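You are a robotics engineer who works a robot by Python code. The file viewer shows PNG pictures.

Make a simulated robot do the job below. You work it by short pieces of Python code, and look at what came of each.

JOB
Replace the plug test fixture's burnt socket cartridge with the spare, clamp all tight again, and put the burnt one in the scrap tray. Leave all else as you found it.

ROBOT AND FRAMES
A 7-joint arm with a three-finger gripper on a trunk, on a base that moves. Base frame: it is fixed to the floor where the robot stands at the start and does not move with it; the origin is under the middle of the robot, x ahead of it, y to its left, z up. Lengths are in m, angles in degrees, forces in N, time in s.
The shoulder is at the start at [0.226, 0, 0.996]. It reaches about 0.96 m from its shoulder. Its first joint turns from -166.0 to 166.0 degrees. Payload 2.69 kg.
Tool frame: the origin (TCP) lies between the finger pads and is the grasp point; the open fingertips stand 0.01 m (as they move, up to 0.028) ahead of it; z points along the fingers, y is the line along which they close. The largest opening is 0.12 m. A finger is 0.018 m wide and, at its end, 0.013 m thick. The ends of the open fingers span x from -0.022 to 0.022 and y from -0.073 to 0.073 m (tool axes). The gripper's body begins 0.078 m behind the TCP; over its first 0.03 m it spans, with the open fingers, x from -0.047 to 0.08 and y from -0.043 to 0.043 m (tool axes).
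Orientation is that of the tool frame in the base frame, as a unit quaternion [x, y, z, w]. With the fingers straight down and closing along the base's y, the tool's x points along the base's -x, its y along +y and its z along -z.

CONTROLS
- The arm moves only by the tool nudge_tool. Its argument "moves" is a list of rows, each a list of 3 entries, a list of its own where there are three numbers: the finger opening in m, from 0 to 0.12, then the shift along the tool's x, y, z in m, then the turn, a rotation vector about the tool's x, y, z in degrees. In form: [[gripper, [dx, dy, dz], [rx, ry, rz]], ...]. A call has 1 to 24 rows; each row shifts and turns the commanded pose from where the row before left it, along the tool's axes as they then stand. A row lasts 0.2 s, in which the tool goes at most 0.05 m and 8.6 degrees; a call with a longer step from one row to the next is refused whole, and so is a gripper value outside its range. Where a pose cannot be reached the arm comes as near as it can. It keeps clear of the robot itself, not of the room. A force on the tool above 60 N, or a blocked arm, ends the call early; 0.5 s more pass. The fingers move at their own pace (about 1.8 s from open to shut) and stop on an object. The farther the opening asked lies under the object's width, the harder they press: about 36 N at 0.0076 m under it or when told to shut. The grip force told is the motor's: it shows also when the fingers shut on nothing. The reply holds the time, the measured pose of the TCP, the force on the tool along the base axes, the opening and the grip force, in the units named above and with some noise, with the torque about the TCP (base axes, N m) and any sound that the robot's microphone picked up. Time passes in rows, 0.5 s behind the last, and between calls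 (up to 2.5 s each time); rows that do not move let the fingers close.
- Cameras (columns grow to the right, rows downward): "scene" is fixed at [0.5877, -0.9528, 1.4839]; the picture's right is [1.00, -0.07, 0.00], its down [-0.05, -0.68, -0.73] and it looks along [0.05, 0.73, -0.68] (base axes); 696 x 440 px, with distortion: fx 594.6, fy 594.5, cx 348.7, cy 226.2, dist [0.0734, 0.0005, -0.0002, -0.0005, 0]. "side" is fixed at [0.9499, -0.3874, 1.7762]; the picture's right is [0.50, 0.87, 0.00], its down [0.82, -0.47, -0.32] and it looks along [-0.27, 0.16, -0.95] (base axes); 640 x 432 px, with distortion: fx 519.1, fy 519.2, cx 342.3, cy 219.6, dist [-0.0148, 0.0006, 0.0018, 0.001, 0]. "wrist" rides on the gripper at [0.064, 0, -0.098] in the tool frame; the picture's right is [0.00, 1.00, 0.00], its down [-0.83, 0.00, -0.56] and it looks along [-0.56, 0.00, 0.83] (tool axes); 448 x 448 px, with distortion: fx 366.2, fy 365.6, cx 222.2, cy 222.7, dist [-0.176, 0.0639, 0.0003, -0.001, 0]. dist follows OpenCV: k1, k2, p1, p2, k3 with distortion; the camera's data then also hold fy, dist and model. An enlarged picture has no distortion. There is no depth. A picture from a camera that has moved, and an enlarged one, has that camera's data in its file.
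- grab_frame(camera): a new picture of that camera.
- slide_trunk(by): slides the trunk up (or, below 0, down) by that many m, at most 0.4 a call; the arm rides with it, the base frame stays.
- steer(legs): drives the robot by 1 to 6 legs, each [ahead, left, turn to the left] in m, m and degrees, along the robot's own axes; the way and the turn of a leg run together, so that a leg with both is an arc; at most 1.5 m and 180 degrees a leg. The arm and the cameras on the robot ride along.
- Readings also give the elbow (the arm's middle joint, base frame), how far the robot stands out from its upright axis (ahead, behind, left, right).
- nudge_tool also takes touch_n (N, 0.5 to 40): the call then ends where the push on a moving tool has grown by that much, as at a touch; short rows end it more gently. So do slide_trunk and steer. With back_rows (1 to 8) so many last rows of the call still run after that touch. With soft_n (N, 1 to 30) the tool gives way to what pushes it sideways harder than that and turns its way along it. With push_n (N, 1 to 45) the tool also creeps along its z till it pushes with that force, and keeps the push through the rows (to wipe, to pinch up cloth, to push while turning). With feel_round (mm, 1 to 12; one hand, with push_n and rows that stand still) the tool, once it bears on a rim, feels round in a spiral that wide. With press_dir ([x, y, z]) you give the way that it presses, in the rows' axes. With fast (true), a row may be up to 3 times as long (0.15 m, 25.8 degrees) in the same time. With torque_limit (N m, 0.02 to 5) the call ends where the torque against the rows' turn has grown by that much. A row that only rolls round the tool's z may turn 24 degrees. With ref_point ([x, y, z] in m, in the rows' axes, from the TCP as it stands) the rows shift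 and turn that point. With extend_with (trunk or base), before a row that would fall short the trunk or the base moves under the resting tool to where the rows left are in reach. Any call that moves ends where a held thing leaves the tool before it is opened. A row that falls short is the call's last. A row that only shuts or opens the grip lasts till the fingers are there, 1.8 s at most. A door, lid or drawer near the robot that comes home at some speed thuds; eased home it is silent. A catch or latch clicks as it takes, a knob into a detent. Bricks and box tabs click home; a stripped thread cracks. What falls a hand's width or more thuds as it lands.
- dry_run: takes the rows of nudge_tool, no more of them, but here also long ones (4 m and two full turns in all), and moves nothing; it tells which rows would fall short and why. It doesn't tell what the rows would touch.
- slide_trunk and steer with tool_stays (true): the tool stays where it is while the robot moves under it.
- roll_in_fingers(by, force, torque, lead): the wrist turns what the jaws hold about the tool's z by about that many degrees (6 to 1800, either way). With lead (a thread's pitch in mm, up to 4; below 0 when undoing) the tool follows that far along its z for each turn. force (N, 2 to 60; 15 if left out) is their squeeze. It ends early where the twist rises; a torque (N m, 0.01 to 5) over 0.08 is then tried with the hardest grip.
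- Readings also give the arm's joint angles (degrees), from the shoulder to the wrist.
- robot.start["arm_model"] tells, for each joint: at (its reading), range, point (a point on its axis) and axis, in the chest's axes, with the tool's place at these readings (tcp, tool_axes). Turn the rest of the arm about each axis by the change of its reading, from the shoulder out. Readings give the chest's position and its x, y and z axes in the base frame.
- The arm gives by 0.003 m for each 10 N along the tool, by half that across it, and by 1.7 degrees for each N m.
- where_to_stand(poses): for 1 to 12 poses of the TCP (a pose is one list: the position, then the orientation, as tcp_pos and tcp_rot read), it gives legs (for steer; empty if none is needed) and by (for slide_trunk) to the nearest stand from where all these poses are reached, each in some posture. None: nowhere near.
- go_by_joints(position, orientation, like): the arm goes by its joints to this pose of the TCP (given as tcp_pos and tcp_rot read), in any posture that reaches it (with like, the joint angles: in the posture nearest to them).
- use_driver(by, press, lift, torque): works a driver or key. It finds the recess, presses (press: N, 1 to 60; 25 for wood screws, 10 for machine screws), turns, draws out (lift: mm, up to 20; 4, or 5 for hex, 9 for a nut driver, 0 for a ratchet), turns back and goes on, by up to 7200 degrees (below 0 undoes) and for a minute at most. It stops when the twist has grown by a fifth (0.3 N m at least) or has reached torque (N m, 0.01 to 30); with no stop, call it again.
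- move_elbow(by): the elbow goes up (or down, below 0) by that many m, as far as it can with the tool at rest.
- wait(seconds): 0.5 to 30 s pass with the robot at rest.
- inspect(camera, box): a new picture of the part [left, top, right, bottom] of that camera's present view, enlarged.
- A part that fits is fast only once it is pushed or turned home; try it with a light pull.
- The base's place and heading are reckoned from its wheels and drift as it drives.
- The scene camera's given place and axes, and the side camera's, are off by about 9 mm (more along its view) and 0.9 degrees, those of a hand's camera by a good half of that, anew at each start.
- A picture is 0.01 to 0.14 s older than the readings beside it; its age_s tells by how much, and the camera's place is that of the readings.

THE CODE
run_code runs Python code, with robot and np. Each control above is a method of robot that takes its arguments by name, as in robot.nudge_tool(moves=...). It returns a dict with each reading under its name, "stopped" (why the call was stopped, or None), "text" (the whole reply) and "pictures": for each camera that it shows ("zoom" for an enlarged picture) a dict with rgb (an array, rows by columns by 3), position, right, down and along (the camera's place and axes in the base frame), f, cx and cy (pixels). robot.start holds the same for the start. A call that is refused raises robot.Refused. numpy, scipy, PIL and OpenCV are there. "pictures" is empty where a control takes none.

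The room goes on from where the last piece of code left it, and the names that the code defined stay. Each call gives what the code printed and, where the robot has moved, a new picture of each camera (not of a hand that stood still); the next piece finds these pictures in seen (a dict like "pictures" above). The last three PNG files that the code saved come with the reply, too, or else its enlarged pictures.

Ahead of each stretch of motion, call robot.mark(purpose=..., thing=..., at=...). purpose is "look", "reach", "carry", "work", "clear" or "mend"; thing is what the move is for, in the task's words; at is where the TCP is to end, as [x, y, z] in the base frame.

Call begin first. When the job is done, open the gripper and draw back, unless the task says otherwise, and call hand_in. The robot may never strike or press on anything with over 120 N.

Request:
begin()

```text
The code runs in /workdir/runs/start0.
clock: 0.0
tcp_pos: [0.3132, -0.3042, 0.9695]
tcp_rot: [-0.001, 1.0, 0.0, 0.0]
wrist_force: [0.3, -0.9, 0.8]
ft_torque: [0.01, 0.01, 0.02]
opening: 0.12
gripper_force: 0.1
joint angles: [6.0, 104.4, 59.4, 128.0, 59.0, 103.6, 38.2]
elbow: [0.5666, -0.0662, 1.1018]
trunk travel left (down, up): [-0.573, 0.041]
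robot x, y, heading: [0.0008, 0.0013, 0.1]
stands out: [0.638, 0.306, 0.306, 0.385]
chest position: [0.1261, -0.0002, 0.9958]
chest axes: [[1.0, 0.0, 0.0], [0.0, 1.0, 0.0], [0.0, 0.0, 1.0]]
at 0 s; pictures: scene, wrist, side
```

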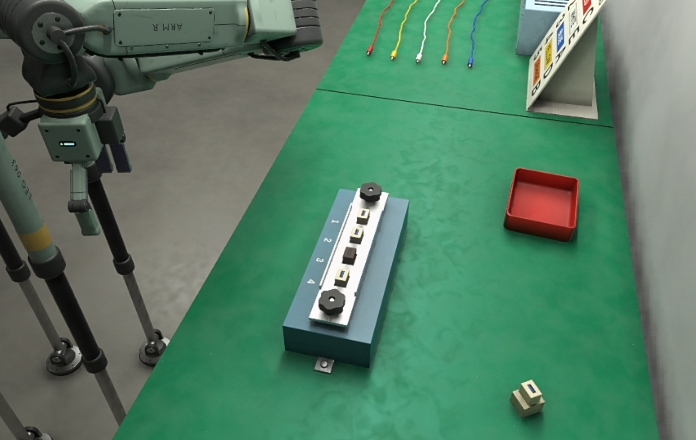

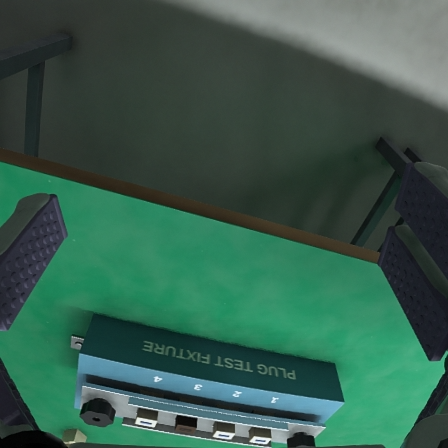

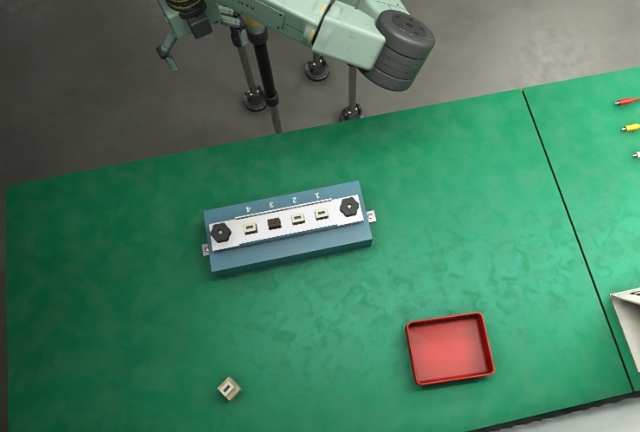

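```python
from PIL import Image
import cv2
print(robot.start.keys())
print(robot.start['arm_model'])
def save(p,name):
    Image.fromarray(np.asarray(p['rgb']).astype(np.uint8)).save(name)
r=robot.inspect(camera='scene',box=[260,165,440,385]); z1=r['pictures']['zoom']; save(z1,'a.png'); print(r['text'])
r=robot.inspect(camera='side',box=[190,160,390,295]); z2=r['pictures']['zoom']; save(z2,'b.png')
r=robot.inspect(camera='wrist',box=[60,290,360,448]); z3=r['pictures']['zoom']; save(z3,'c.png')
for z in (z1,z2,z3): print({k:(v if k!='rgb' else v.shape) for k,v in z.items()})
```

```text
dict_keys(['stopped', 'text', 'clock', 'tcp_pos', 'tcp_rot', 'wrist_force', 'ft_torque', 'opening', 'gripper_force', 'joint angles', 'elbow', 'trunk travel left (down, up)', 'robot x, y, heading', 'stands out', 'chest position', 'chest axes', 'pictures', 'arm_model'])
{'at': [5.97, 104.4, 59.38, 128.04, 59.05, 103.61, 38.25], 'range': [[-164.0, 164.0], [-66.0, 124.0], [-147.0, 147.0], [2.0, 147.0], [-164.0, 164.0], [-115.0, 115.0], [-172.0, 172.0]], 'point': [[0.1, 0.0, 0.1], [0.1, 0.0, 0.0], [0.204, -0.0109, 0.0269], [0.4392, -0.066, 0.1069], [0.3733, -0.1564, 0.1517], [0.1865, -0.3037, 0.2093], [0.1865, -0.3037, 0.1393]], 'axis': [[0.0, 0.0, -1.0], [-0.1041, -0.9946, 0.0], [0.9633, -0.1008, 0.2486], [0.1598, -0.5288, -0.8335], [-0.7634, -0.6016, 0.2353], [0.619, -0.7854, -0.0001], [-0.0001, 0.0, -1.0]], 'slides': [False, False, False, False, False, False, False], 'tcp': [0.1865, -0.3037, -0.0261], 'tool_axes': [[-1.0, 0.0001, 0.0001], [0.0001, 1.0, 0.0], [-0.0001, 0.0, -1.0]]}
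2.01 times; it has an f, cx and cy of its own
{'position': array([ 0.5877, -0.9528,  1.4839]), 'right': array([ 0.9975, -0.071 ,  0.    ]), 'down': array([-0.0485, -0.681 , -0.7307]), 'along': array([ 0.0519,  0.7289, -0.6827]), 'f': 1195.1, 'cx': 345.3, 'cy': 122.8, 'age_s': 0.106, 'rgb': (441, 696, 3)}
{'position': array([ 0.9499, -0.3874,  1.7762]), 'right': array([0.4992, 0.8665, 0.    ]), 'down': array([ 0.8221, -0.4737, -0.3158]), 'along': array([-0.2736,  0.1576, -0.9488]), 'f': 1657.7, 'cx': 487.5, 'cy': 192.7, 'age_s': 0.073, 'rgb': (435, 640, 3)}
{'position': array([ 0.2478, -0.3056,  1.0671]), 'right': array([-4.4e-03,  1.0e+00,  9.0e-04]), 'down': array([0.8312, 0.0033, 0.5561]), 'along': array([ 0.5561,  0.0032, -0.8312]), 'f': 498.7, 'cx': 242.4, 'cy': 100.1, 'age_s': 0.025, 'rgb': (448, 448, 3)}
at 0 s; pictures: a.png, b.png, c.png
```

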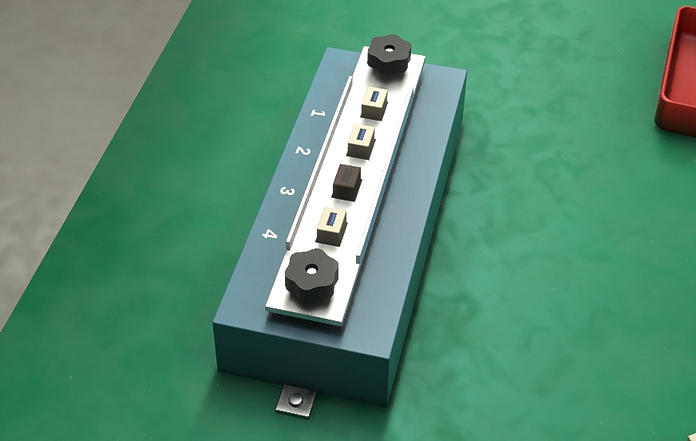

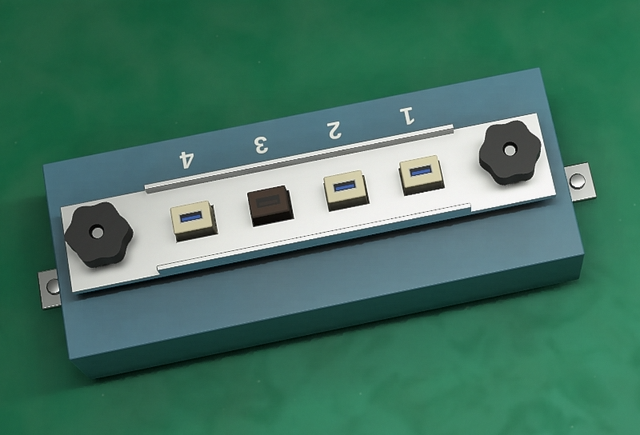

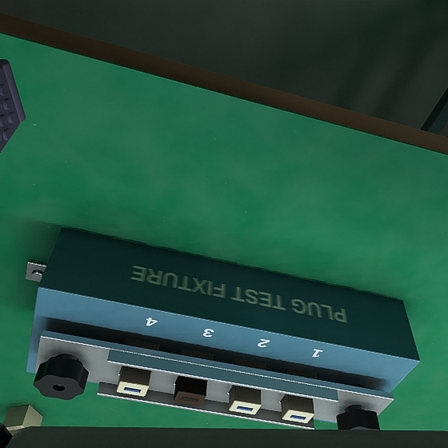

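```python
def zoom(cam,box,name=None):
    r=robot.inspect(camera=cam,box=box); z=r['pictures']['zoom']
    if name: save(z,name)
    return z
zs1=zoom('scene',[290,255,380,335],'a.png')
zs2=zoom('scene',[325,175,405,255],'b.png')
zs3=zoom('scene',[490,370,570,425],'c.png')
for z in (zs1,zs2,zs3): print({k:(v if k!='rgb' else v.shape) for k,v in z.items() if k in('f','cx','cy','rgb')})
```

```text
{'f': 3284.8, 'cx': 423.3, 'cy': -159.1, 'rgb': (441, 696, 3)}
{'f': 3274.7, 'cx': 258.3, 'cy': 282.0, 'rgb': (441, 696, 3)}
{'f': 4794.7, 'cx': -1095.8, 'cy': -1144.4, 'rgb': (441, 696, 3)}
at 0 s; pictures: a.png, b.png, c.png
```

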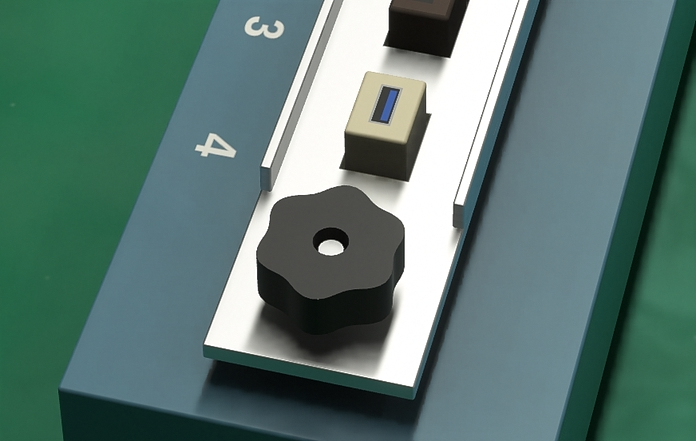

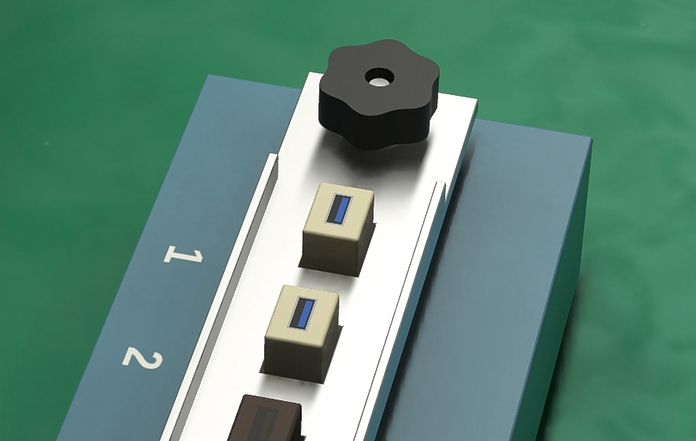

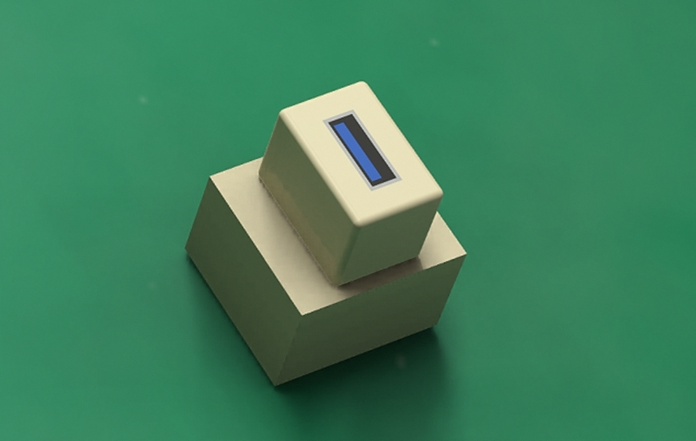

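```python
zd1=zoom('side',[195,200,295,268],'a.png')
zd2=zoom('side',[280,178,380,246],'b.png')
zd3=zoom('side',[195,365,265,412],'c.png')
for z in (zd1,zd2,zd3): print({k:(v if k!='rgb' else v.shape) for k,v in z.items() if k in('f','cx','cy','rgb')})
```

```text
{'f': 3312.6, 'cx': 941.7, 'cy': 125.9, 'rgb': (435, 640, 3)}
{'f': 3318.3, 'cx': 398.6, 'cy': 266.3, 'rgb': (435, 640, 3)}
{'f': 4721.7, 'cx': 1343.8, 'cy': -1319.8, 'rgb': (435, 640, 3)}
at 0 s; pictures: a.png, b.png, c.png
```

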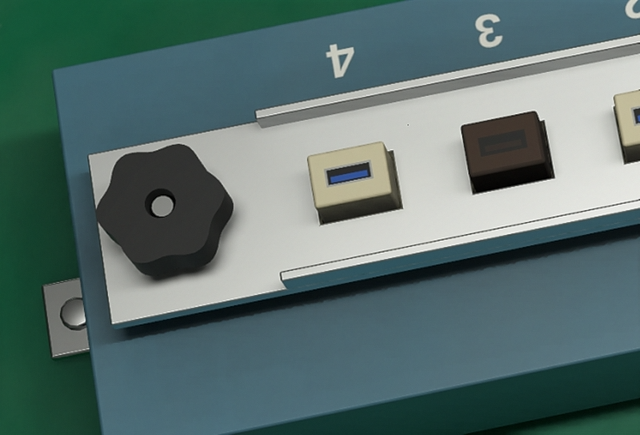

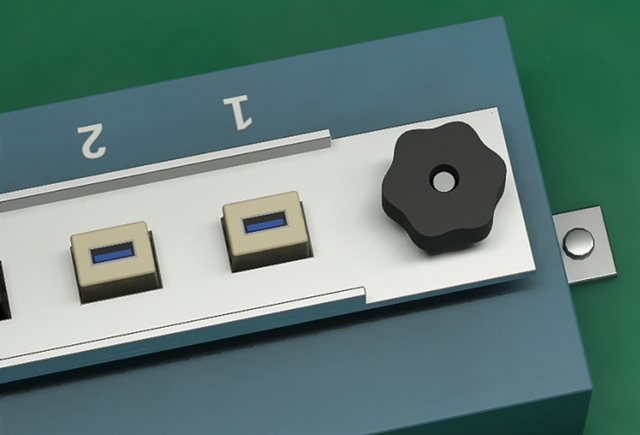

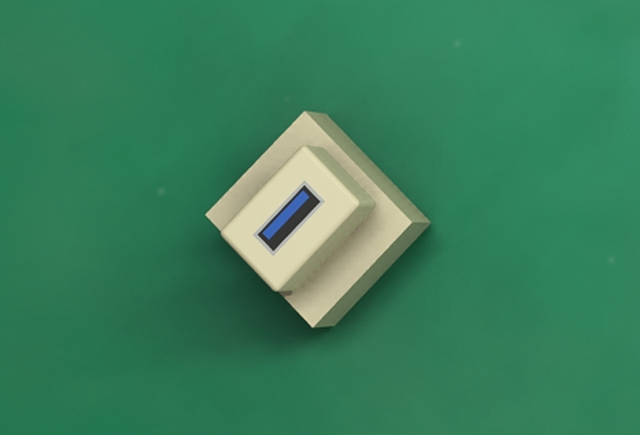

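```python
from scipy.spatial.transform import Rotation as Rot
np.set_printoptions(precision=4,suppress=True,linewidth=150)
def ray(p,uv):
    if 'dist' in p and p.get('dist') is not None:
        K=np.array([[p.get('fx',p['f']),0,p['cx']],[0,p.get('fy',p['f']),p['cy']],[0,0,1]],float)
        n=cv2.undistortPoints(np.array([[uv]],float),K,np.array(p['dist'],float))[0,0]
    else:
        n=np.array([(uv[0]-p['cx'])/p['f'],(uv[1]-p['cy'])/p['f']])
    d=np.array(p['right'])*n[0]+np.array(p['down'])*n[1]+np.array(p['along'])
    return np.array(p['position'],float),d/np.linalg.norm(d)
def tri(*obs):
    A=np.zeros((3,3));b=np.zeros(3);R=[ray(p,uv) for p,uv in obs]
    for o,d in R:
        M=np.eye(3)-np.outer(d,d);A+=M;b+=M@o
    x=np.linalg.solve(A,b)
    return x,[round(float(np.linalg.norm(np.cross(x-o,d))),4) for o,d in R]
def onz(p,uv,z):
    o,d=ray(p,uv);return o+d*(z-o[2])/d[2]
def proj(p,X):
    v=np.array(X)-np.array(p['position']);c=np.array([v@np.array(p['right']),v@np.array(p['down']),v@np.array(p['along'])])
    if 'dist' in p and p.get('dist') is not None:
        K=np.array([[p.get('fx',p['f']),0,p['cx']],[0,p.get('fy',p['f']),p['cy']],[0,0,1]],float)
        return cv2.projectPoints(c.reshape(1,3),np.zeros(3),np.zeros(3),K,np.array(p['dist'],float))[0][0,0]
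    return np.array([p['cx']+p['f']*c[0]/c[2],p['cy']+p['f']*c[1]/c[2]])
P0=robot.start['pictures']
print({k:(v if k!='rgb' else 0) for k,v in P0['wrist'].items()})
feat={
'knobA(4)':[(zs1,(331,240)),(zd1,(160,204))],
'knobB(1)':[(zs2,(379.5,77)),(zd2,(445,179))],
's4':[(zs1,(385.5,105)),(zd1,(348,174))],
's2':[(zs2,(302,313)),(zd2,(113,253))],
's1':[(zs2,(339,209)),(zd2,(265,222))],
'plateA near':[(zs1,(203,345)),(zd1,(89,155))],
'plateA far':[(zs1,(415,387)),(zd1,(111,323))],
'plateB near':[(zs2,(309,72)),(zd2,(497,107))],
'plateB far':[(zs2,(478,99)),(zd2,(535,270))],
'boxA near':[(zs1,(59,388)),(zd1,(53,70))],
'boxB near':[(zs2,(208,74)),(zd2,(502,16))],
'boxB far':[(zs2,(592,137)),(zd2,(592,388))],
'spare top':[(zs3,(362,150)),(zd3,(289,218))],
'spare c1':[(zs3,(210,177)),(zd3,(306,111))],
'spare c2':[(zs3,(302,315)),(zd3,(205,215))],
'spare c3':[(zs3,(466,254)),(zd3,(313,328))],
'spare b3':[(zs3,(436,326)),(zd3,(332,326))],
'speck1':[(zs3,(143,100)),(zd3,(288,101))],
'speck2':[(zs3,(434,42)),(zd3,(457,44))],
'ribA near':[(zs1,(265,167)),(zd1,(256,114))],
'ribA far':[(zs1,(458,205)),(zd1,(280,276))],
'ribB near':[(zs2,(274,154)),(zd2,(330,132))],
'ribB far':[(zs2,(441,182)),(zd2,(364,291))],
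}
for k,v in feat.items(): print(k,*tri(*v))
print('w knobA',tri((zs1,(331,240)),(zd1,(160,204)),(z3,(57,387))))
```

```text
{'position': array([ 0.2478, -0.3056,  1.0671]), 'right': array([-0.0044,  1.    ,  0.0009]), 'down': array([0.8312, 0.0033, 0.5561]), 'along': array([ 0.5561,  0.0032, -0.8312]), 'f': 366.2, 'cx': 222.2, 'cy': 222.7, 'fy': 365.6, 'dist': array([-0.176 ,  0.0639,  0.0003, -0.001 ,  0.    ]), 'model': 'radial', 'age_s': 0.025, 'rgb': 0}
knobA(4) [ 0.601  -0.4423  0.8771] [0.0009, 0.0009]
knobB(1) [ 0.6745 -0.2131  0.8722] [0.0017, 0.0017]
s4 [ 0.617  -0.3922  0.869 ] [0.0012, 0.0012]
s2 [ 0.6444 -0.3065  0.8672] [0.0014, 0.0014]
s1 [ 0.6582 -0.2639  0.8666] [0.0017, 0.0017]
plateA near [ 0.5691 -0.4551  0.856 ] [0.001, 0.001]
plateA far [ 0.6187 -0.4715  0.8566] [0.0014, 0.0014]
plateB near [ 0.6563 -0.1842  0.8516] [0.0018, 0.0018]
plateB far [ 0.706  -0.2005  0.8516] [0.0018, 0.0018]
boxA near [ 0.5334 -0.454   0.8412] [0.0011, 0.0011]
boxB near [ 0.6265 -0.1644  0.8364] [0.0019, 0.0019]
boxB far [ 0.7416 -0.2014  0.8351] [0.0018, 0.0018]
spare top [ 0.844  -0.5599  0.8238] [0.0004, 0.0004]
spare c1 [ 0.8255 -0.5517  0.8049] [0.0005, 0.0005]
spare c2 [ 0.8332 -0.5772  0.8055] [0.0004, 0.0004]
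spare c3 [ 0.8624 -0.5682  0.8048] [0.0003, 0.0003]
spare b3 [ 0.862  -0.5686  0.7838] [0.0003, 0.0003]
speck1 [ 0.8188 -0.5486  0.8186] [0.0054, 0.0054]
speck2 [ 0.8466 -0.5289  0.8218] [0.0195, 0.0195]
ribA near [ 0.5858 -0.4072  0.8649] [0.0012, 0.0012]
ribA far [ 0.633  -0.4228  0.8647] [0.0012, 0.0012]
ribB near [ 0.6419 -0.233   0.8617] [0.0019, 0.0019]
ribB far [ 0.6892 -0.2486  0.8614] [0.0016, 0.0016]
w knobA (array([ 0.6047, -0.4402,  0.8847]), [0.0077, 0.002, 0.0089])
at 0 s; pictures: none, as the robot has not moved
```

```python
zw1=zoom('wrist',[65,340,175,448],'a.png')
zw2=zoom('wrist',[240,340,350,448],'b.png')
zt=zoom('side',[390,300,510,395],'c.png')
ZT=0.783
for uv in [(113,438),(318,88),(364,0)]: print('edge',onz(P0['scene'],uv,ZT))
for uv in [(7,186),(523,88)]: print('edge',onz(P0['side'],uv,ZT))
for uv in [(407,322),(483,312),(495,374),(417,386)]: print('tray',onz(P0['side'],uv,ZT+0.03))
def Rdown(yaw):
    # yaw 0: tool x = -base x, tool y = +base y
    return Rot.from_euler('z',yaw,degrees=True)*Rot.from_quat([0,1,0,0])
def pose(p,yaw): return list(map(float,p))+list(map(float,Rdown(yaw).as_quat()))
Y=-17.8
for yp in (Y+90,Y-90):
    ps=[pose([0.601,-0.442,0.87],Y),pose([0.6745,-0.213,0.87],Y),pose([0.638,-0.328,0.86],yp),pose([0.844,-0.56,0.815],yp+35-180 if yp>0 else yp+35+180),pose([0.95,-0.2,0.83],yp),pose([0.63,-0.35,0.95],yp)]
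    print(robot.where_to_stand(poses=ps)['text'])
```

```text
edge [ 0.3243 -0.5652  0.783 ]
edge [0.6039 0.2621 0.783 ]
edge [0.7521 0.7383 0.783 ]
edge [ 0.2509 -0.7894  0.783 ]
edge [0.5969 0.2766 0.783 ]
tray [ 0.9029 -0.2234  0.813 ]
tray [ 0.9575 -0.092   0.813 ]
tray [ 1.0587 -0.1364  0.813 ]
tray [ 1.0064 -0.2677  0.813 ]
legs: [[0.15, -0.225, 0.0]]
by: 0.0
legs: [[0.15, -0.225, 0.0]]
by: 0.0
at 0 s; pictures: scene, wrist, side, a.png, b.png, c.png
```

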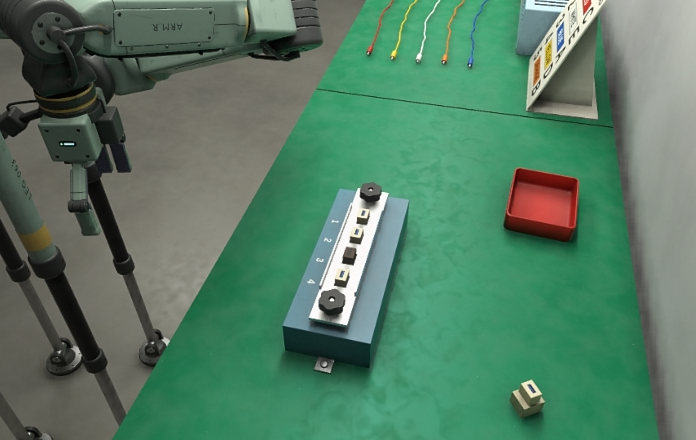

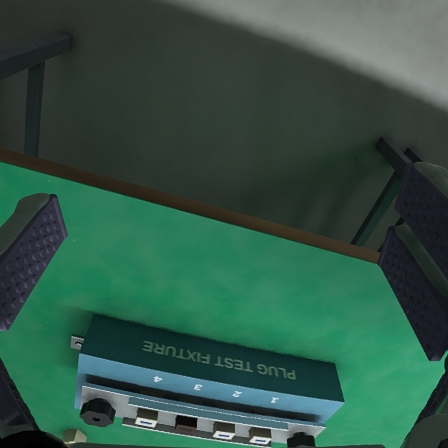

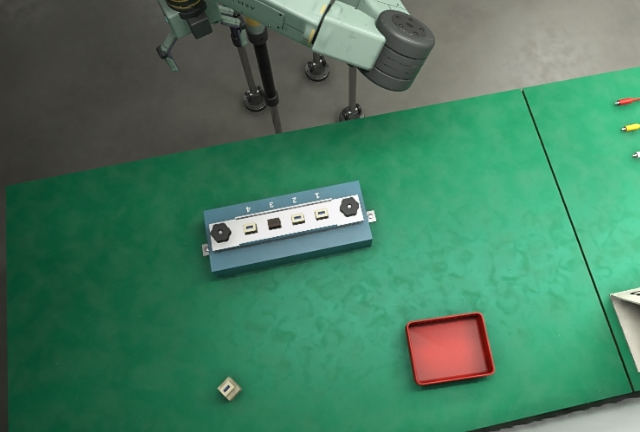

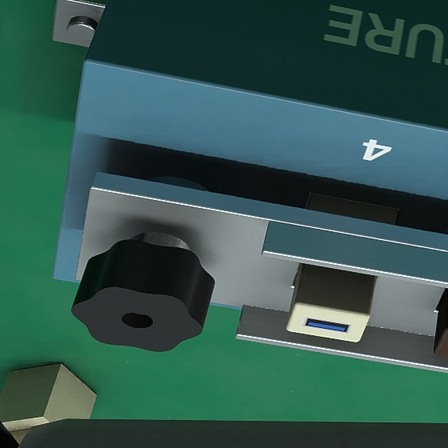

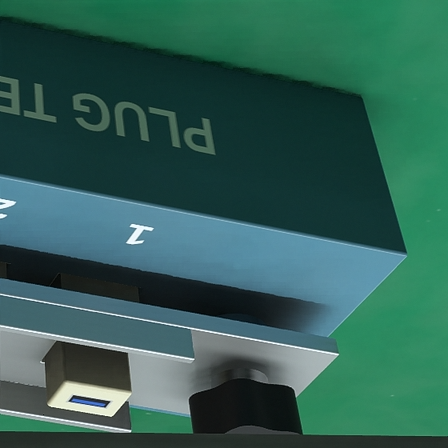

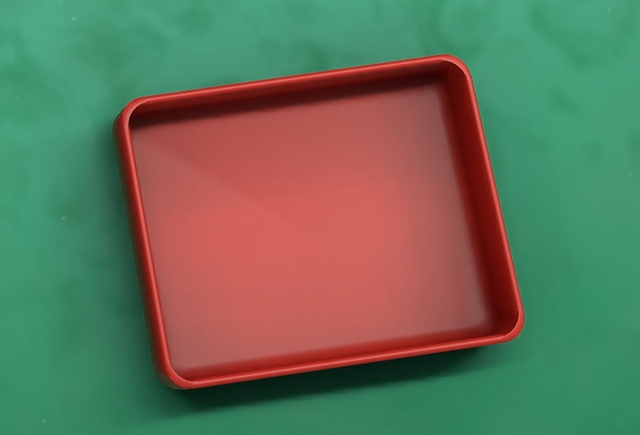

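```python
za=zoom('side',[140,0,440,150],'a.png')
zb=zoom('scene',[0,0,330,440],'b.png')
zc=zoom('scene',[440,0,696,260],'c.png')
```

```text
at 0 s; pictures: a.png, b.png, c.png
```

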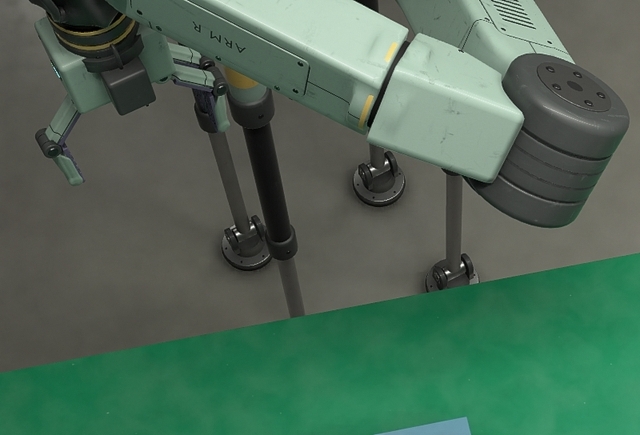

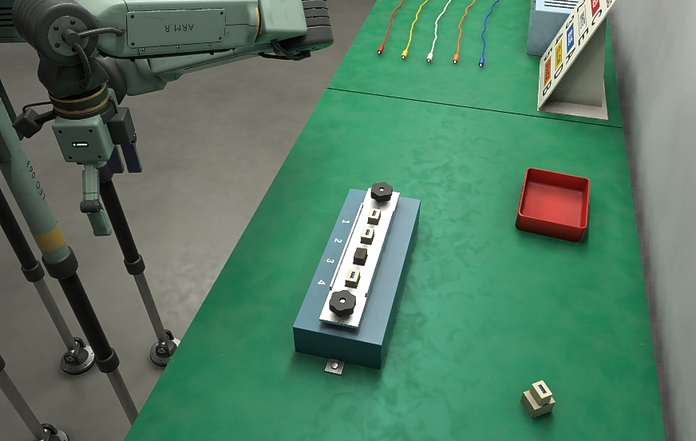

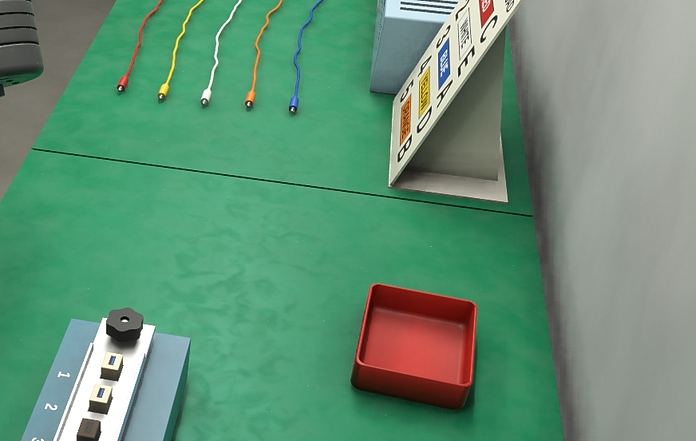

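```python
print('leg j1',tri((zb,(62,263)),(za,(252,108))))
print('leg j2',tri((zb,(106,360)),(za,(282,242))))
for uv in [(247,250),(379,185),(452,283)]: print('foot',onz(za,uv,0.02))
for uv in [(77,360),(166,353),(45,440)]: print('foot',onz(zb,uv,0.02))
for uv in [(35,60),(30,150),(385,145),(410,155),(70,40)]: print('bench foot',onz(P0['wrist'],uv,0.02))
for uv in [(0,163),(378,264)]: print('edge w',onz(P0['wrist'],uv,0.783))
AM=robot.start['arm_model']
q0=np.array(AM['at']);PT=np.array(AM['point']);AX=np.array(AM['axis']);AX/=np.linalg.norm(AX,axis=1)[:,None];RG=np.array(AM['range'])
def fk(q):
    R=np.eye(3);t=np.zeros(3);pts=[]
    for i in range(7):
        pts.append(R@PT[i]+t)
        Ri=Rot.from_rotvec(AX[i]*np.radians(q[i]-q0[i])).as_matrix()
        t=R@(PT[i]-Ri@PT[i])+t;R=R@Ri
    return R@np.array(AM['tcp'])+t,R@np.array(AM['tool_axes']).T,np.array(pts)
print(np.linalg.norm(PT[3]-PT[1]),np.linalg.norm(PT[5]-PT[3]))
from scipy.optimize import least_squares
def ik(p,R,chest,hd,qi):
    Rc=Rot.from_euler('z',hd,degrees=True)
    pl=Rc.inv().apply(np.array(p)-chest);Rl=(Rc.inv()*R).as_matrix()
    def f(q):
        x,Rm,_=fk(q)
        return np.r_[(x-pl)*1000,np.degrees(Rot.from_matrix(Rm@Rl.T).as_rotvec())*3,(q-qi)*0.01]
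    s=least_squares(f,np.clip(qi,RG[:,0]+1,RG[:,1]-1),bounds=(RG[:,0],RG[:,1]))
    return s.x,np.linalg.norm(s.fun[:6]),Rc.apply(fk(s.x)[2][3])+chest
for base,hd in [((0.12,-0.22),0),((0.12,-0.2),-18),((0.14,-0.15),-18)]:
    ch=np.array([*base,0.9958])+Rot.from_euler('z',hd,degrees=True).apply([0.126,0,0])
    print(base,hd,'edge dist',0.488-(base[0]*0.947-base[1]*0.32))
    q=q0.copy()
    for n,p,y in [('A',[0.601,-0.442,0.87],Y),('B',[0.6745,-0.213,0.87],Y),('pl',[0.638,-0.328,0.86],Y+90),('pl',[0.638,-0.328,0.86],Y-90),('tray',[0.97,-0.19,0.82],Y),('spare',[0.844,-0.56,0.815],17)]:
        q,e,el=ik(p,Rdown(y),ch,hd,q);print(' ',n,q.round(0),round(e,2),el)
```

```text
leg j1 (array([ 0.0898, -0.1426,  0.6677]), [0.0007, 0.0007])
leg j2 (array([ 0.0824, -0.1432,  0.3571]), [0.0003, 0.0003])
foot [-0.1403 -0.1482  0.02  ]
foot [-0.1408  0.127   0.02  ]
foot [0.1045 0.141  0.02  ]
foot [-0.1525  0.1052  0.02  ]
foot [0.0993 0.1114 0.02  ]
foot [-0.1686 -0.1388  0.02  ]
bench foot [ 0.3987 -0.83    0.02  ]
bench foot [ 0.6716 -0.9142  0.02  ]
bench foot [0.653  0.2073 0.02  ]
bench foot [0.6838 0.3009 0.02  ]
bench foot [ 0.3508 -0.7178  0.02  ]
edge w [ 0.3743 -0.5032  0.783 ]
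edge w [ 0.4895 -0.1407  0.783 ]
0.3617184678724601 0.3617241213964034
(0.12, -0.22) 0 edge dist 0.30396
  A [-23.  88.  69. 132.  77. 107.  87.] 0.0 [ 0.6906 -0.11    0.9931]
  B [-63.  80.  65. 134.  80. 115. 126.] 0.0 [0.5383 0.0825 0.9474]
  pl [-49.  94.  73. 137.  74.  98.  17.] 0.01 [0.6077 0.027  1.0329]
  pl [-38.  83.  67. 141.  79. 115. 172.] 49.2 [ 0.6503 -0.0265  0.9674]
  tray [-37.  86.  75.  71.  98. 103. 165.] 0.0 [ 0.6538 -0.0305  0.9817]
  spare [ -3.  85.  75.  78.  99. 103.  90.] 0.0 [ 0.7066 -0.2347  0.9721]
(0.12, -0.2) -18 edge dist 0.31035999999999997
  A [-48.  81.  65. 136.  78. 114.  91.] 0.0 [ 0.6612 -0.1199  0.9522]
  B [-88.  80.  65. 131.  81. 115. 137.] 0.0 [0.4882 0.0543 0.9482]
  pl [-76.  94.  72. 138.  74.  99.  26.] 0.01 [0.5516 0.0175 1.0321]
  pl [-63.  85.  68. 144.  79. 115. 172.] 69.58 [ 0.6134 -0.0394  0.9805]
  tray [-58.  90.  80.  66.  94.  99. 172.] 0.01 [ 0.6343 -0.0669  1.0006]
  spare [-29.  89.  80.  82.  93.  99.  92.] 0.0 [ 0.695  -0.2354  0.993 ]
(0.14, -0.15) -18 edge dist 0.30741999999999997
  A [-39.  85.  67. 133.  78. 110.  85.] 0.0 [ 0.702  -0.1201  0.9751]
  B [-81.  80.  65. 136.  79. 115. 125.] 0.0 [0.5438 0.0848 0.947 ]
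  pl [-67.  95.  72. 139.  73.  97.  16.] 0.01 [0.6145 0.0284 1.0384]
  pl [-56.  83.  66. 142.  78. 115. 172.] 45.15 [ 0.6588 -0.0259  0.9652]
  tray [-56.  86.  75.  74.  98. 103. 164.] 0.0 [ 0.6582 -0.0234  0.9788]
  spare [-22.  84.  75.  80.  98. 104.  89.] 0.0 [ 0.7155 -0.2316  0.9699]
at 0 s; pictures: none, as the robot has not moved
```

```python
def projN(p,X):
    v=np.asarray(X,float)-np.array(p['position']);M=np.array([p['right'],p['down'],p['along']]);c=v@M.T
    x=c[...,0]/c[...,2];y=c[...,1]/c[...,2]
    if p.get('dist') is not None:
        k1,k2,p1,p2,k3=p['dist'];r2=x*x+y*y;s=1+k1*r2+k2*r2**2+k3*r2**3
        x,y=x*s+2*p1*x*y+p2*(r2+2*x*x),y*s+p1*(r2+2*y*y)+2*p2*x*y
    return np.stack([p['cx']+p['f']*x,p['cy']+p.get('fy',p['f'])*y],-1)
def ortho(p,c,half=0.03,n=400,grid=0.005,yaw=0):
    # picture right = +x, up = +y (turned by yaw)
    s=(np.arange(n)+0.5)/n*2*half-half
    gx,gy=np.meshgrid(s,-s);a=np.radians(yaw)
    X=np.stack([c[0]+gx*np.cos(a)-gy*np.sin(a),c[1]+gx*np.sin(a)+gy*np.cos(a),np.full_like(gx,c[2])],-1)
    uv=projN(p,X).astype(np.float32)
    im=cv2.remap(np.asarray(p['rgb']).astype(np.uint8),uv[...,0],uv[...,1],cv2.INTER_CUBIC)
    return im
def gam(im,g=0.6): return (255*(im/255.)**g).astype(np.uint8)
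ims=[]
for p,uv,z in [(zd1,(160,204),0.877),(zd2,(445,179),0.8722),(zs1,(331,240),0.877),(zs2,(379.5,77),0.8722)]:
    c=onz(p,uv,z);im=gam(ortho(p,c)).copy()
    cv2.circle(im,(200,200),int(0.02/0.06*400),(255,0,0),1)
    for a in range(0,360,10):
        d=np.array([np.cos(np.radians(a)),-np.sin(np.radians(a))])
        cv2.line(im,tuple((200+d*140).astype(int)),tuple((200+d*(160 if a%30==0 else 148)).astype(int)),(255,0,0),1)
        if a%30==0: cv2.putText(im,str(a),tuple((np.array([188,204])+d*178).astype(int)),0,0.4,(255,0,0),1)
    ims.append(im)
Image.fromarray(np.vstack([np.hstack(ims[:2]),np.hstack(ims[2:])])).save('a.png')
for base,hd in [((0.06,-0.22),0),((0.08,-0.2),0)]:
    ch=np.array([*base,0.9958])+Rot.from_euler('z',hd,degrees=True).apply([0.126,0,0])
    q=q0.copy()
    for n,p,y in [('A',[0.601,-0.442,0.87],Y),('Aup',[0.601,-0.442,0.95],Y),('B',[0.6745,-0.213,0.87],Y),('pl',[0.638,-0.328,0.86],Y+90),('pl',[0.638,-0.328,0.92],Y+90),('tray',[0.97,-0.19,0.82],Y+90),('spare',[0.844,-0.56,0.815],107),('spare',[0.844,-0.56,0.815],17),('spare',[0.844,-0.56,0.815],-73)]:
        q,e,el=ik(p,Rdown(y),ch,hd,q);print(' ',n,q.round(0),round(e,2),el)
```

```text
A [-25.  89.  71. 124.  80. 106.  98.] 0.0 [ 0.626  -0.0966  1.001 ]
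  Aup [-23.  96.  63. 118.  71. 111.  98.] 0.0 [ 0.6262 -0.1085  1.0477]
  B [-59.  83.  68. 123.  84. 113. 133.] 0.0 [0.5    0.0697 0.9622]
  pl [-46.  92.  74. 128.  79. 102.  25.] 0.0 [0.5594 0.016  1.0159]
  pl [-45.  96.  67. 124.  71. 105.  25.] 0.0 [0.561  0.009  1.0488]
  tray [-26.  93.  85.  48.  91.  96.  86.] 0.01 [ 0.6236 -0.0923  1.019 ]
  spare [ 1. 93. 85. 61. 90. 95. 11.] 0.0 [ 0.6449 -0.26    1.0158]
  spare [  1.  93.  85.  61.  90.  96. 101.] 0.0 [ 0.6449 -0.26    1.0157]
  spare [ -4.  97.  91.  75.  90.  87. 172.] 41.31 [ 0.6451 -0.2284  1.0385]
  A [-22.  90.  72. 125.  80. 105.  93.] 0.0 [ 0.6531 -0.0986  1.0045]
  Aup [-20.  96.  63. 119.  70. 110.  93.] 0.0 [ 0.6521 -0.1102  1.0507]
  B [-57.  82.  67. 127.  83. 113. 128.] 0.0 [0.5281 0.083  0.9578]
  pl [-43.  92.  74. 130.  78. 101.  20.] 0.0 [0.5905 0.0222 1.0186]
  pl [-42.  97.  66. 126.  70. 105.  20.] 0.0 [0.5913 0.0153 1.0514]
  tray [-29.  93.  85.  57.  90.  96.  80.] 0.01 [ 0.6366 -0.0549  1.0176]
  spare [ 2. 93. 85. 63. 90. 95.  7.] 0.0 [ 0.6639 -0.2482  1.0163]
  spare [ 2. 93. 85. 63. 90. 95. 97.] 0.0 [ 0.6639 -0.2482  1.0159]
  spare [ -2.  96.  90.  75.  90.  89. 172.] 33.9 [ 0.6651 -0.2229  1.0328]
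at 0 s; pictures: a.png
```

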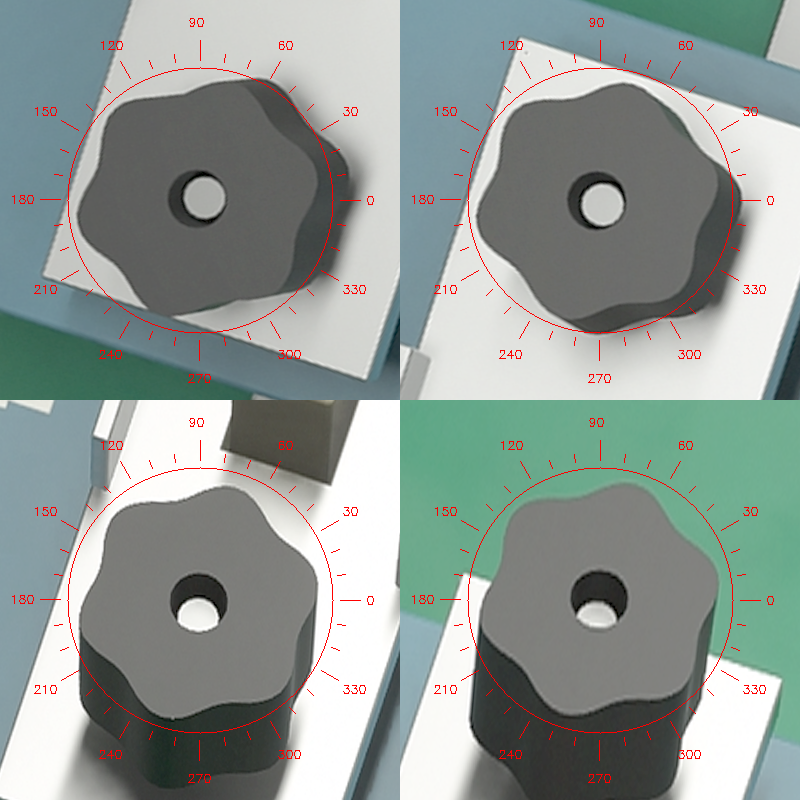

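```python
LOG=[];last=robot.start
def show(r,full=False):
    global last
    last=r
    if full: print(r['text'])
    else:
        keep=[l for l in r['text'].split('\n') if not l.startswith(('chest axes','stands out','trunk travel','robot x','elbow'))]
        print(' | '.join(keep))
    print('   yaw/tilt',ypr(r))
    LOG.append(r);return r
def ypr(r):
    return (Rot.from_quat(r['tcp_rot'])*Rot.from_quat([0,1,0,0]).inv()).as_euler('zyx',degrees=True).round(2)
def cur(): return np.array(last['tcp_pos'],float),Rot.from_quat(last['tcp_rot'])
def rows_from(poses,p,R):
    rows=[]
    for g,pn,Rn in poses:
        rows.append([float(g),[float(v) for v in R.inv().apply(pn-p)],[float(v) for v in np.degrees((R.inv()*Rn).as_rotvec())]]);p,R=pn,Rn
    return rows
def plan(way,R1,g,step=0.04,rstep=8.0,rad=0.03,turn=(0,1),start=None,nmin=1):
    p0,R0=start if start else cur()
    W=[p0]+[np.array(w,float) for w in way];pts=[W[0]]
    for i in range(1,len(W)-1):
        a,b,c=W[i-1],W[i],W[i+1];la,lc=np.linalg.norm(b-a),np.linalg.norm(c-b)
        s=b+(a-b)/la*min(rad,la*0.5);e=b+(c-b)/lc*min(rad,lc*0.5)
        pts+=[(1-t)**2*s+2*t*(1-t)*b+t*t*e for t in np.linspace(0,1,12)]
    pts.append(W[-1]);pts=np.array(pts)
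    L=np.r_[0,np.cumsum(np.linalg.norm(np.diff(pts,axis=0),axis=1))]
    u=np.linspace(0,1,600);P=np.stack([np.interp(u*L[-1],L,pts[:,k]) for k in range(3)],1)
    rv=(R0.inv()*R1).as_rotvec();ang=np.degrees(np.linalg.norm(rv))
    w=np.clip((u-turn[0])/(turn[1]-turn[0]),0,1)
    cost=np.r_[0,np.cumsum(np.maximum(np.diff(u)*L[-1]/step,np.diff(w)*ang/rstep)+1e-9)]
    n=max(nmin,1)
    while True:
        v=np.minimum(1,np.minimum(np.arange(1,n+1),np.arange(n,0,-1))/3.0)
        if v.sum()>=cost[-1]: break
        n+=1
    cs=np.cumsum(v)/v.sum()*cost[-1];us=np.interp(cs,cost,u)
    poses=[(g,np.array([np.interp(x,u,P[:,k]) for k in range(3)]),R0*Rot.from_rotvec(rv*np.interp(x,u,w))) for x in us]
    return rows_from(poses,p0,R0)
def go(way,yaw,g,kw={},**k):
    rows=plan(way,Rdown(yaw) if np.isscalar(yaw) else yaw,g,**k)
    for i in range(0,len(rows),24):
        r=robot.nudge_tool(moves=rows[i:i+24],**kw)
        if r['stopped']: break
    print(len(rows),'rows');return show(r)
robot.mark(purpose='reach',thing='clamp knob by socket 4',at=[0.373,-0.524,0.97])
show(robot.steer(legs=[[0.06,-0.22,0]]),True)
V1=robot.grab_frame(camera='wrist')['pictures']['wrist']
print(robot.dry_run(moves=plan([[0.585,-0.443,0.955]],Rdown(11),0.056))['text'])
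```

```text
clock: 2.5
tcp_pos: [0.3748, -0.5208, 0.9688]
tcp_rot: [-0.001, 1.0, 0.0, 0.0]
wrist_force: [-0.5, -0.3, -0.6]
ft_torque: [-0.02, -0.03, -0.01]
opening: 0.12
gripper_force: 0.1
joint angles: [6.0, 104.4, 59.4, 128.0, 59.0, 103.6, 38.3]
elbow: [0.6272, -0.2823, 1.1015]
trunk travel left (down, up): [-0.573, 0.041]
robot x, y, heading: [0.0616, -0.2177, -0.1]
stands out: [0.637, 0.306, 0.306, 0.385]
chest position: [0.1871, -0.2185, 0.9951]
chest axes: [[1.0, 0.0023, 0.0002], [-0.0023, 1.0, -0.0001], [-0.0002, 0.0001, 1.0]]
   yaw/tilt [ 0.11  0.   -0.  ]
every row is in reach
at 2 s; pictures: scene, wrist, side
```

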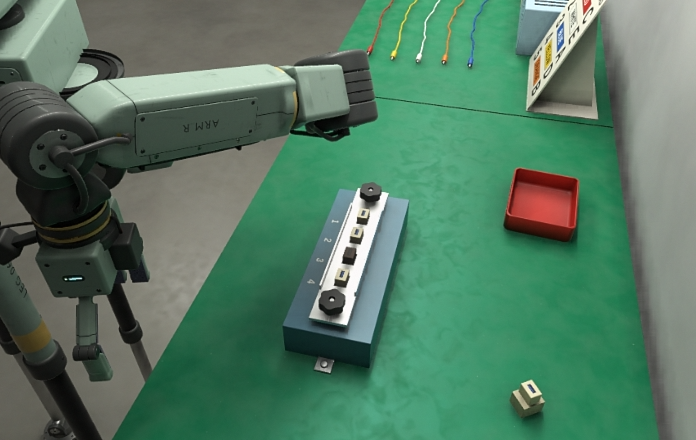

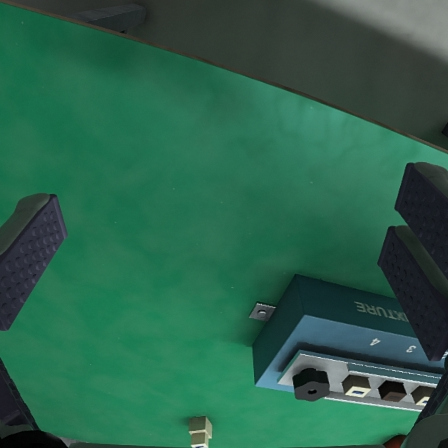

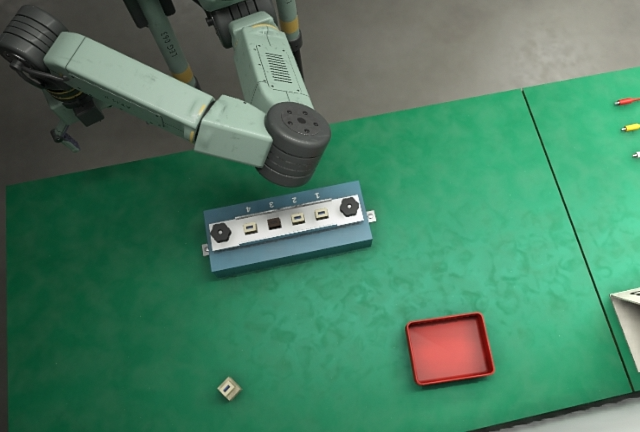

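```python
WV={}
def wz(key,box=None,name=None):
    z=zoom('wrist',box,name) if box else robot.grab_frame(camera='wrist')['pictures']['wrist']
    if name and not box: save(z,name)
    WV[key]=z;return z
wz('v1a',[240,270,380,410],'a.png');wz('v1b',[330,320,448,438]);wz('v1c',[163,373,238,448])
robot.mark(purpose='reach',thing='clamp knob by socket 4',at=[0.601,-0.442,0.89])
go([[0.597,-0.443,0.95]],11,0.056)
wz('v2')
zf=zoom('scene',[260,170,410,330],'b.png')
```

```text
8 rows
clock: 4.5 | tcp_pos: [0.5955, -0.4442, 0.9508] | tcp_rot: [-0.096, 0.995, 0.001, 0.002] | wrist_force: [-0.4, -1.2, -0.4] | ft_torque: [-0.02, -0.03, 0.0] | opening: 0.0561 | gripper_force: 0.1 | joint angles: [-26.3, 105.1, 67.8, 118.6, 65.7, 101.5, 71.4] | joints allow a turn about the tool's z of: [100.0, -250.0] | chest position: [0.1873, -0.219, 0.9947]
   yaw/tilt [11.02 -0.22  0.14]
at 4 s; pictures: scene, wrist, side, a.png, b.png
```

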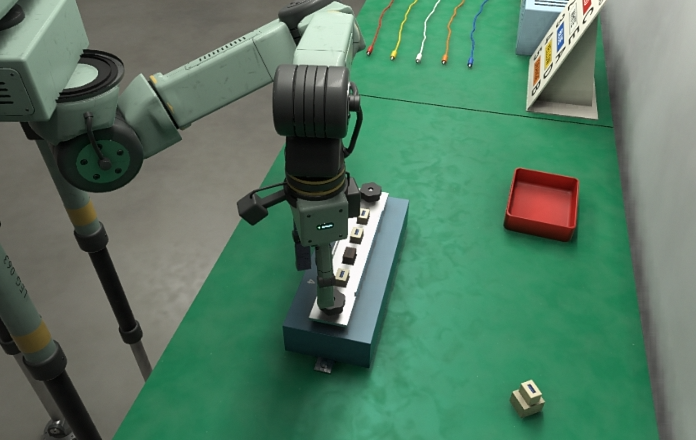

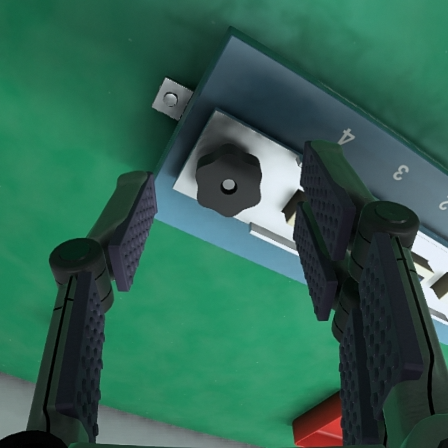

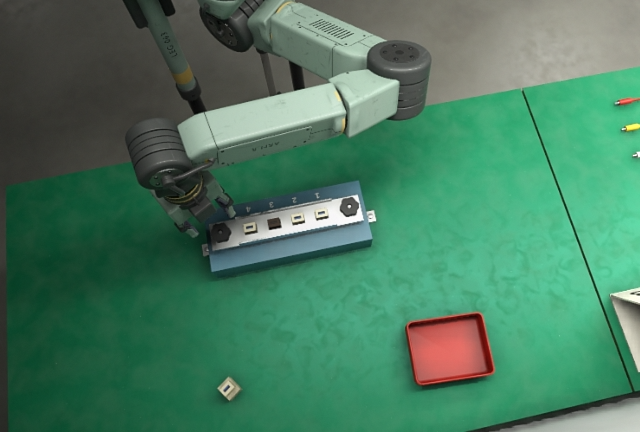

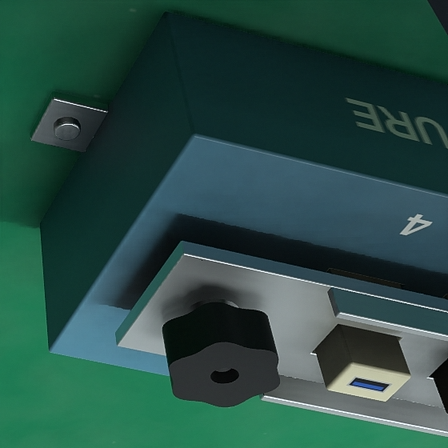

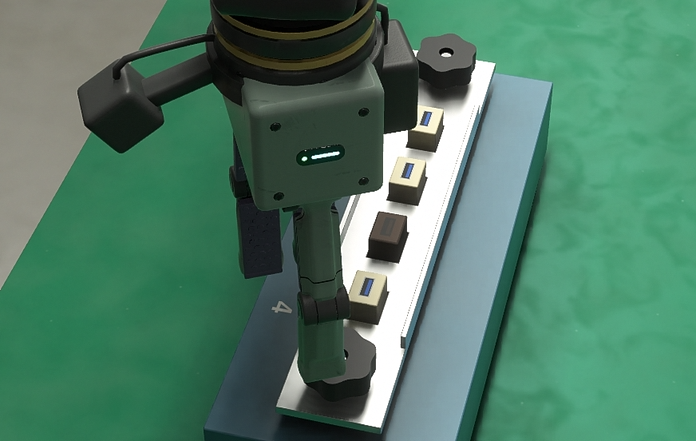

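```python
wz('v2a',[100,20,360,280],'a.png')
zg=zoom('side',[160,180,260,260],'b.png')
zh=zoom('scene',[280,235,370,325],'c.png')
T2=last
```

```text
at 4 s; pictures: a.png, b.png, c.png
```

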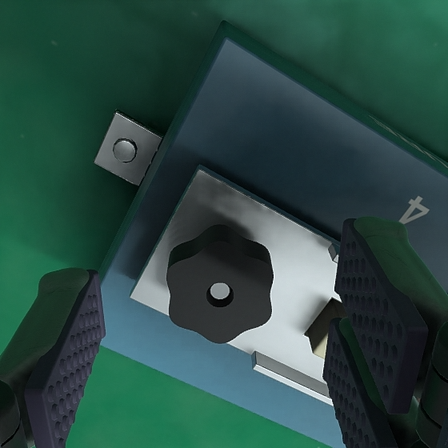

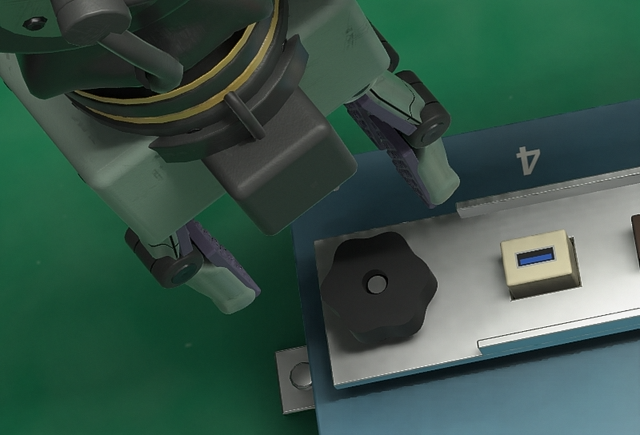

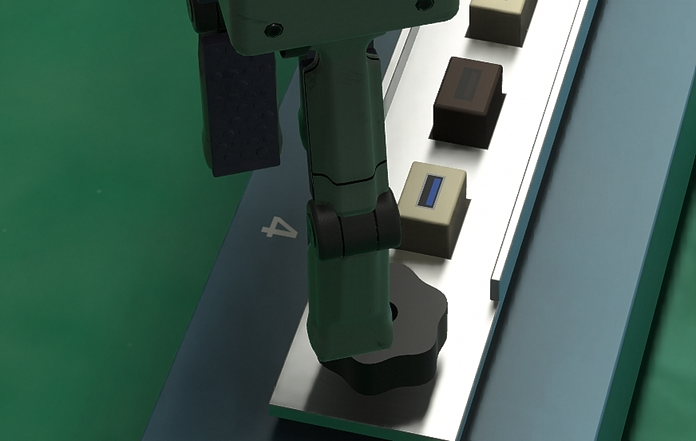

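```python
def big(z,name,s=2,g=0.75,pts=None):
    im=cv2.resize(gam(np.asarray(z['rgb']),g),None,fx=s,fy=s,interpolation=cv2.INTER_CUBIC)
    if pts is not None:
        for uv in pts:
            cv2.drawMarker(im,(int(round((uv[0]+.5)*s-.5)),int(round((uv[1]+.5)*s-.5))),(255,0,0),cv2.MARKER_CROSS,9,1)
    Image.fromarray(im).save(name)
big(wz('v2b',[105,90,345,330]),'a.png')
big(WV['v1b'],'b.png');big(WV['v1c'],'c.png')
```

```text
at 4 s; pictures: a.png, b.png, c.png
```

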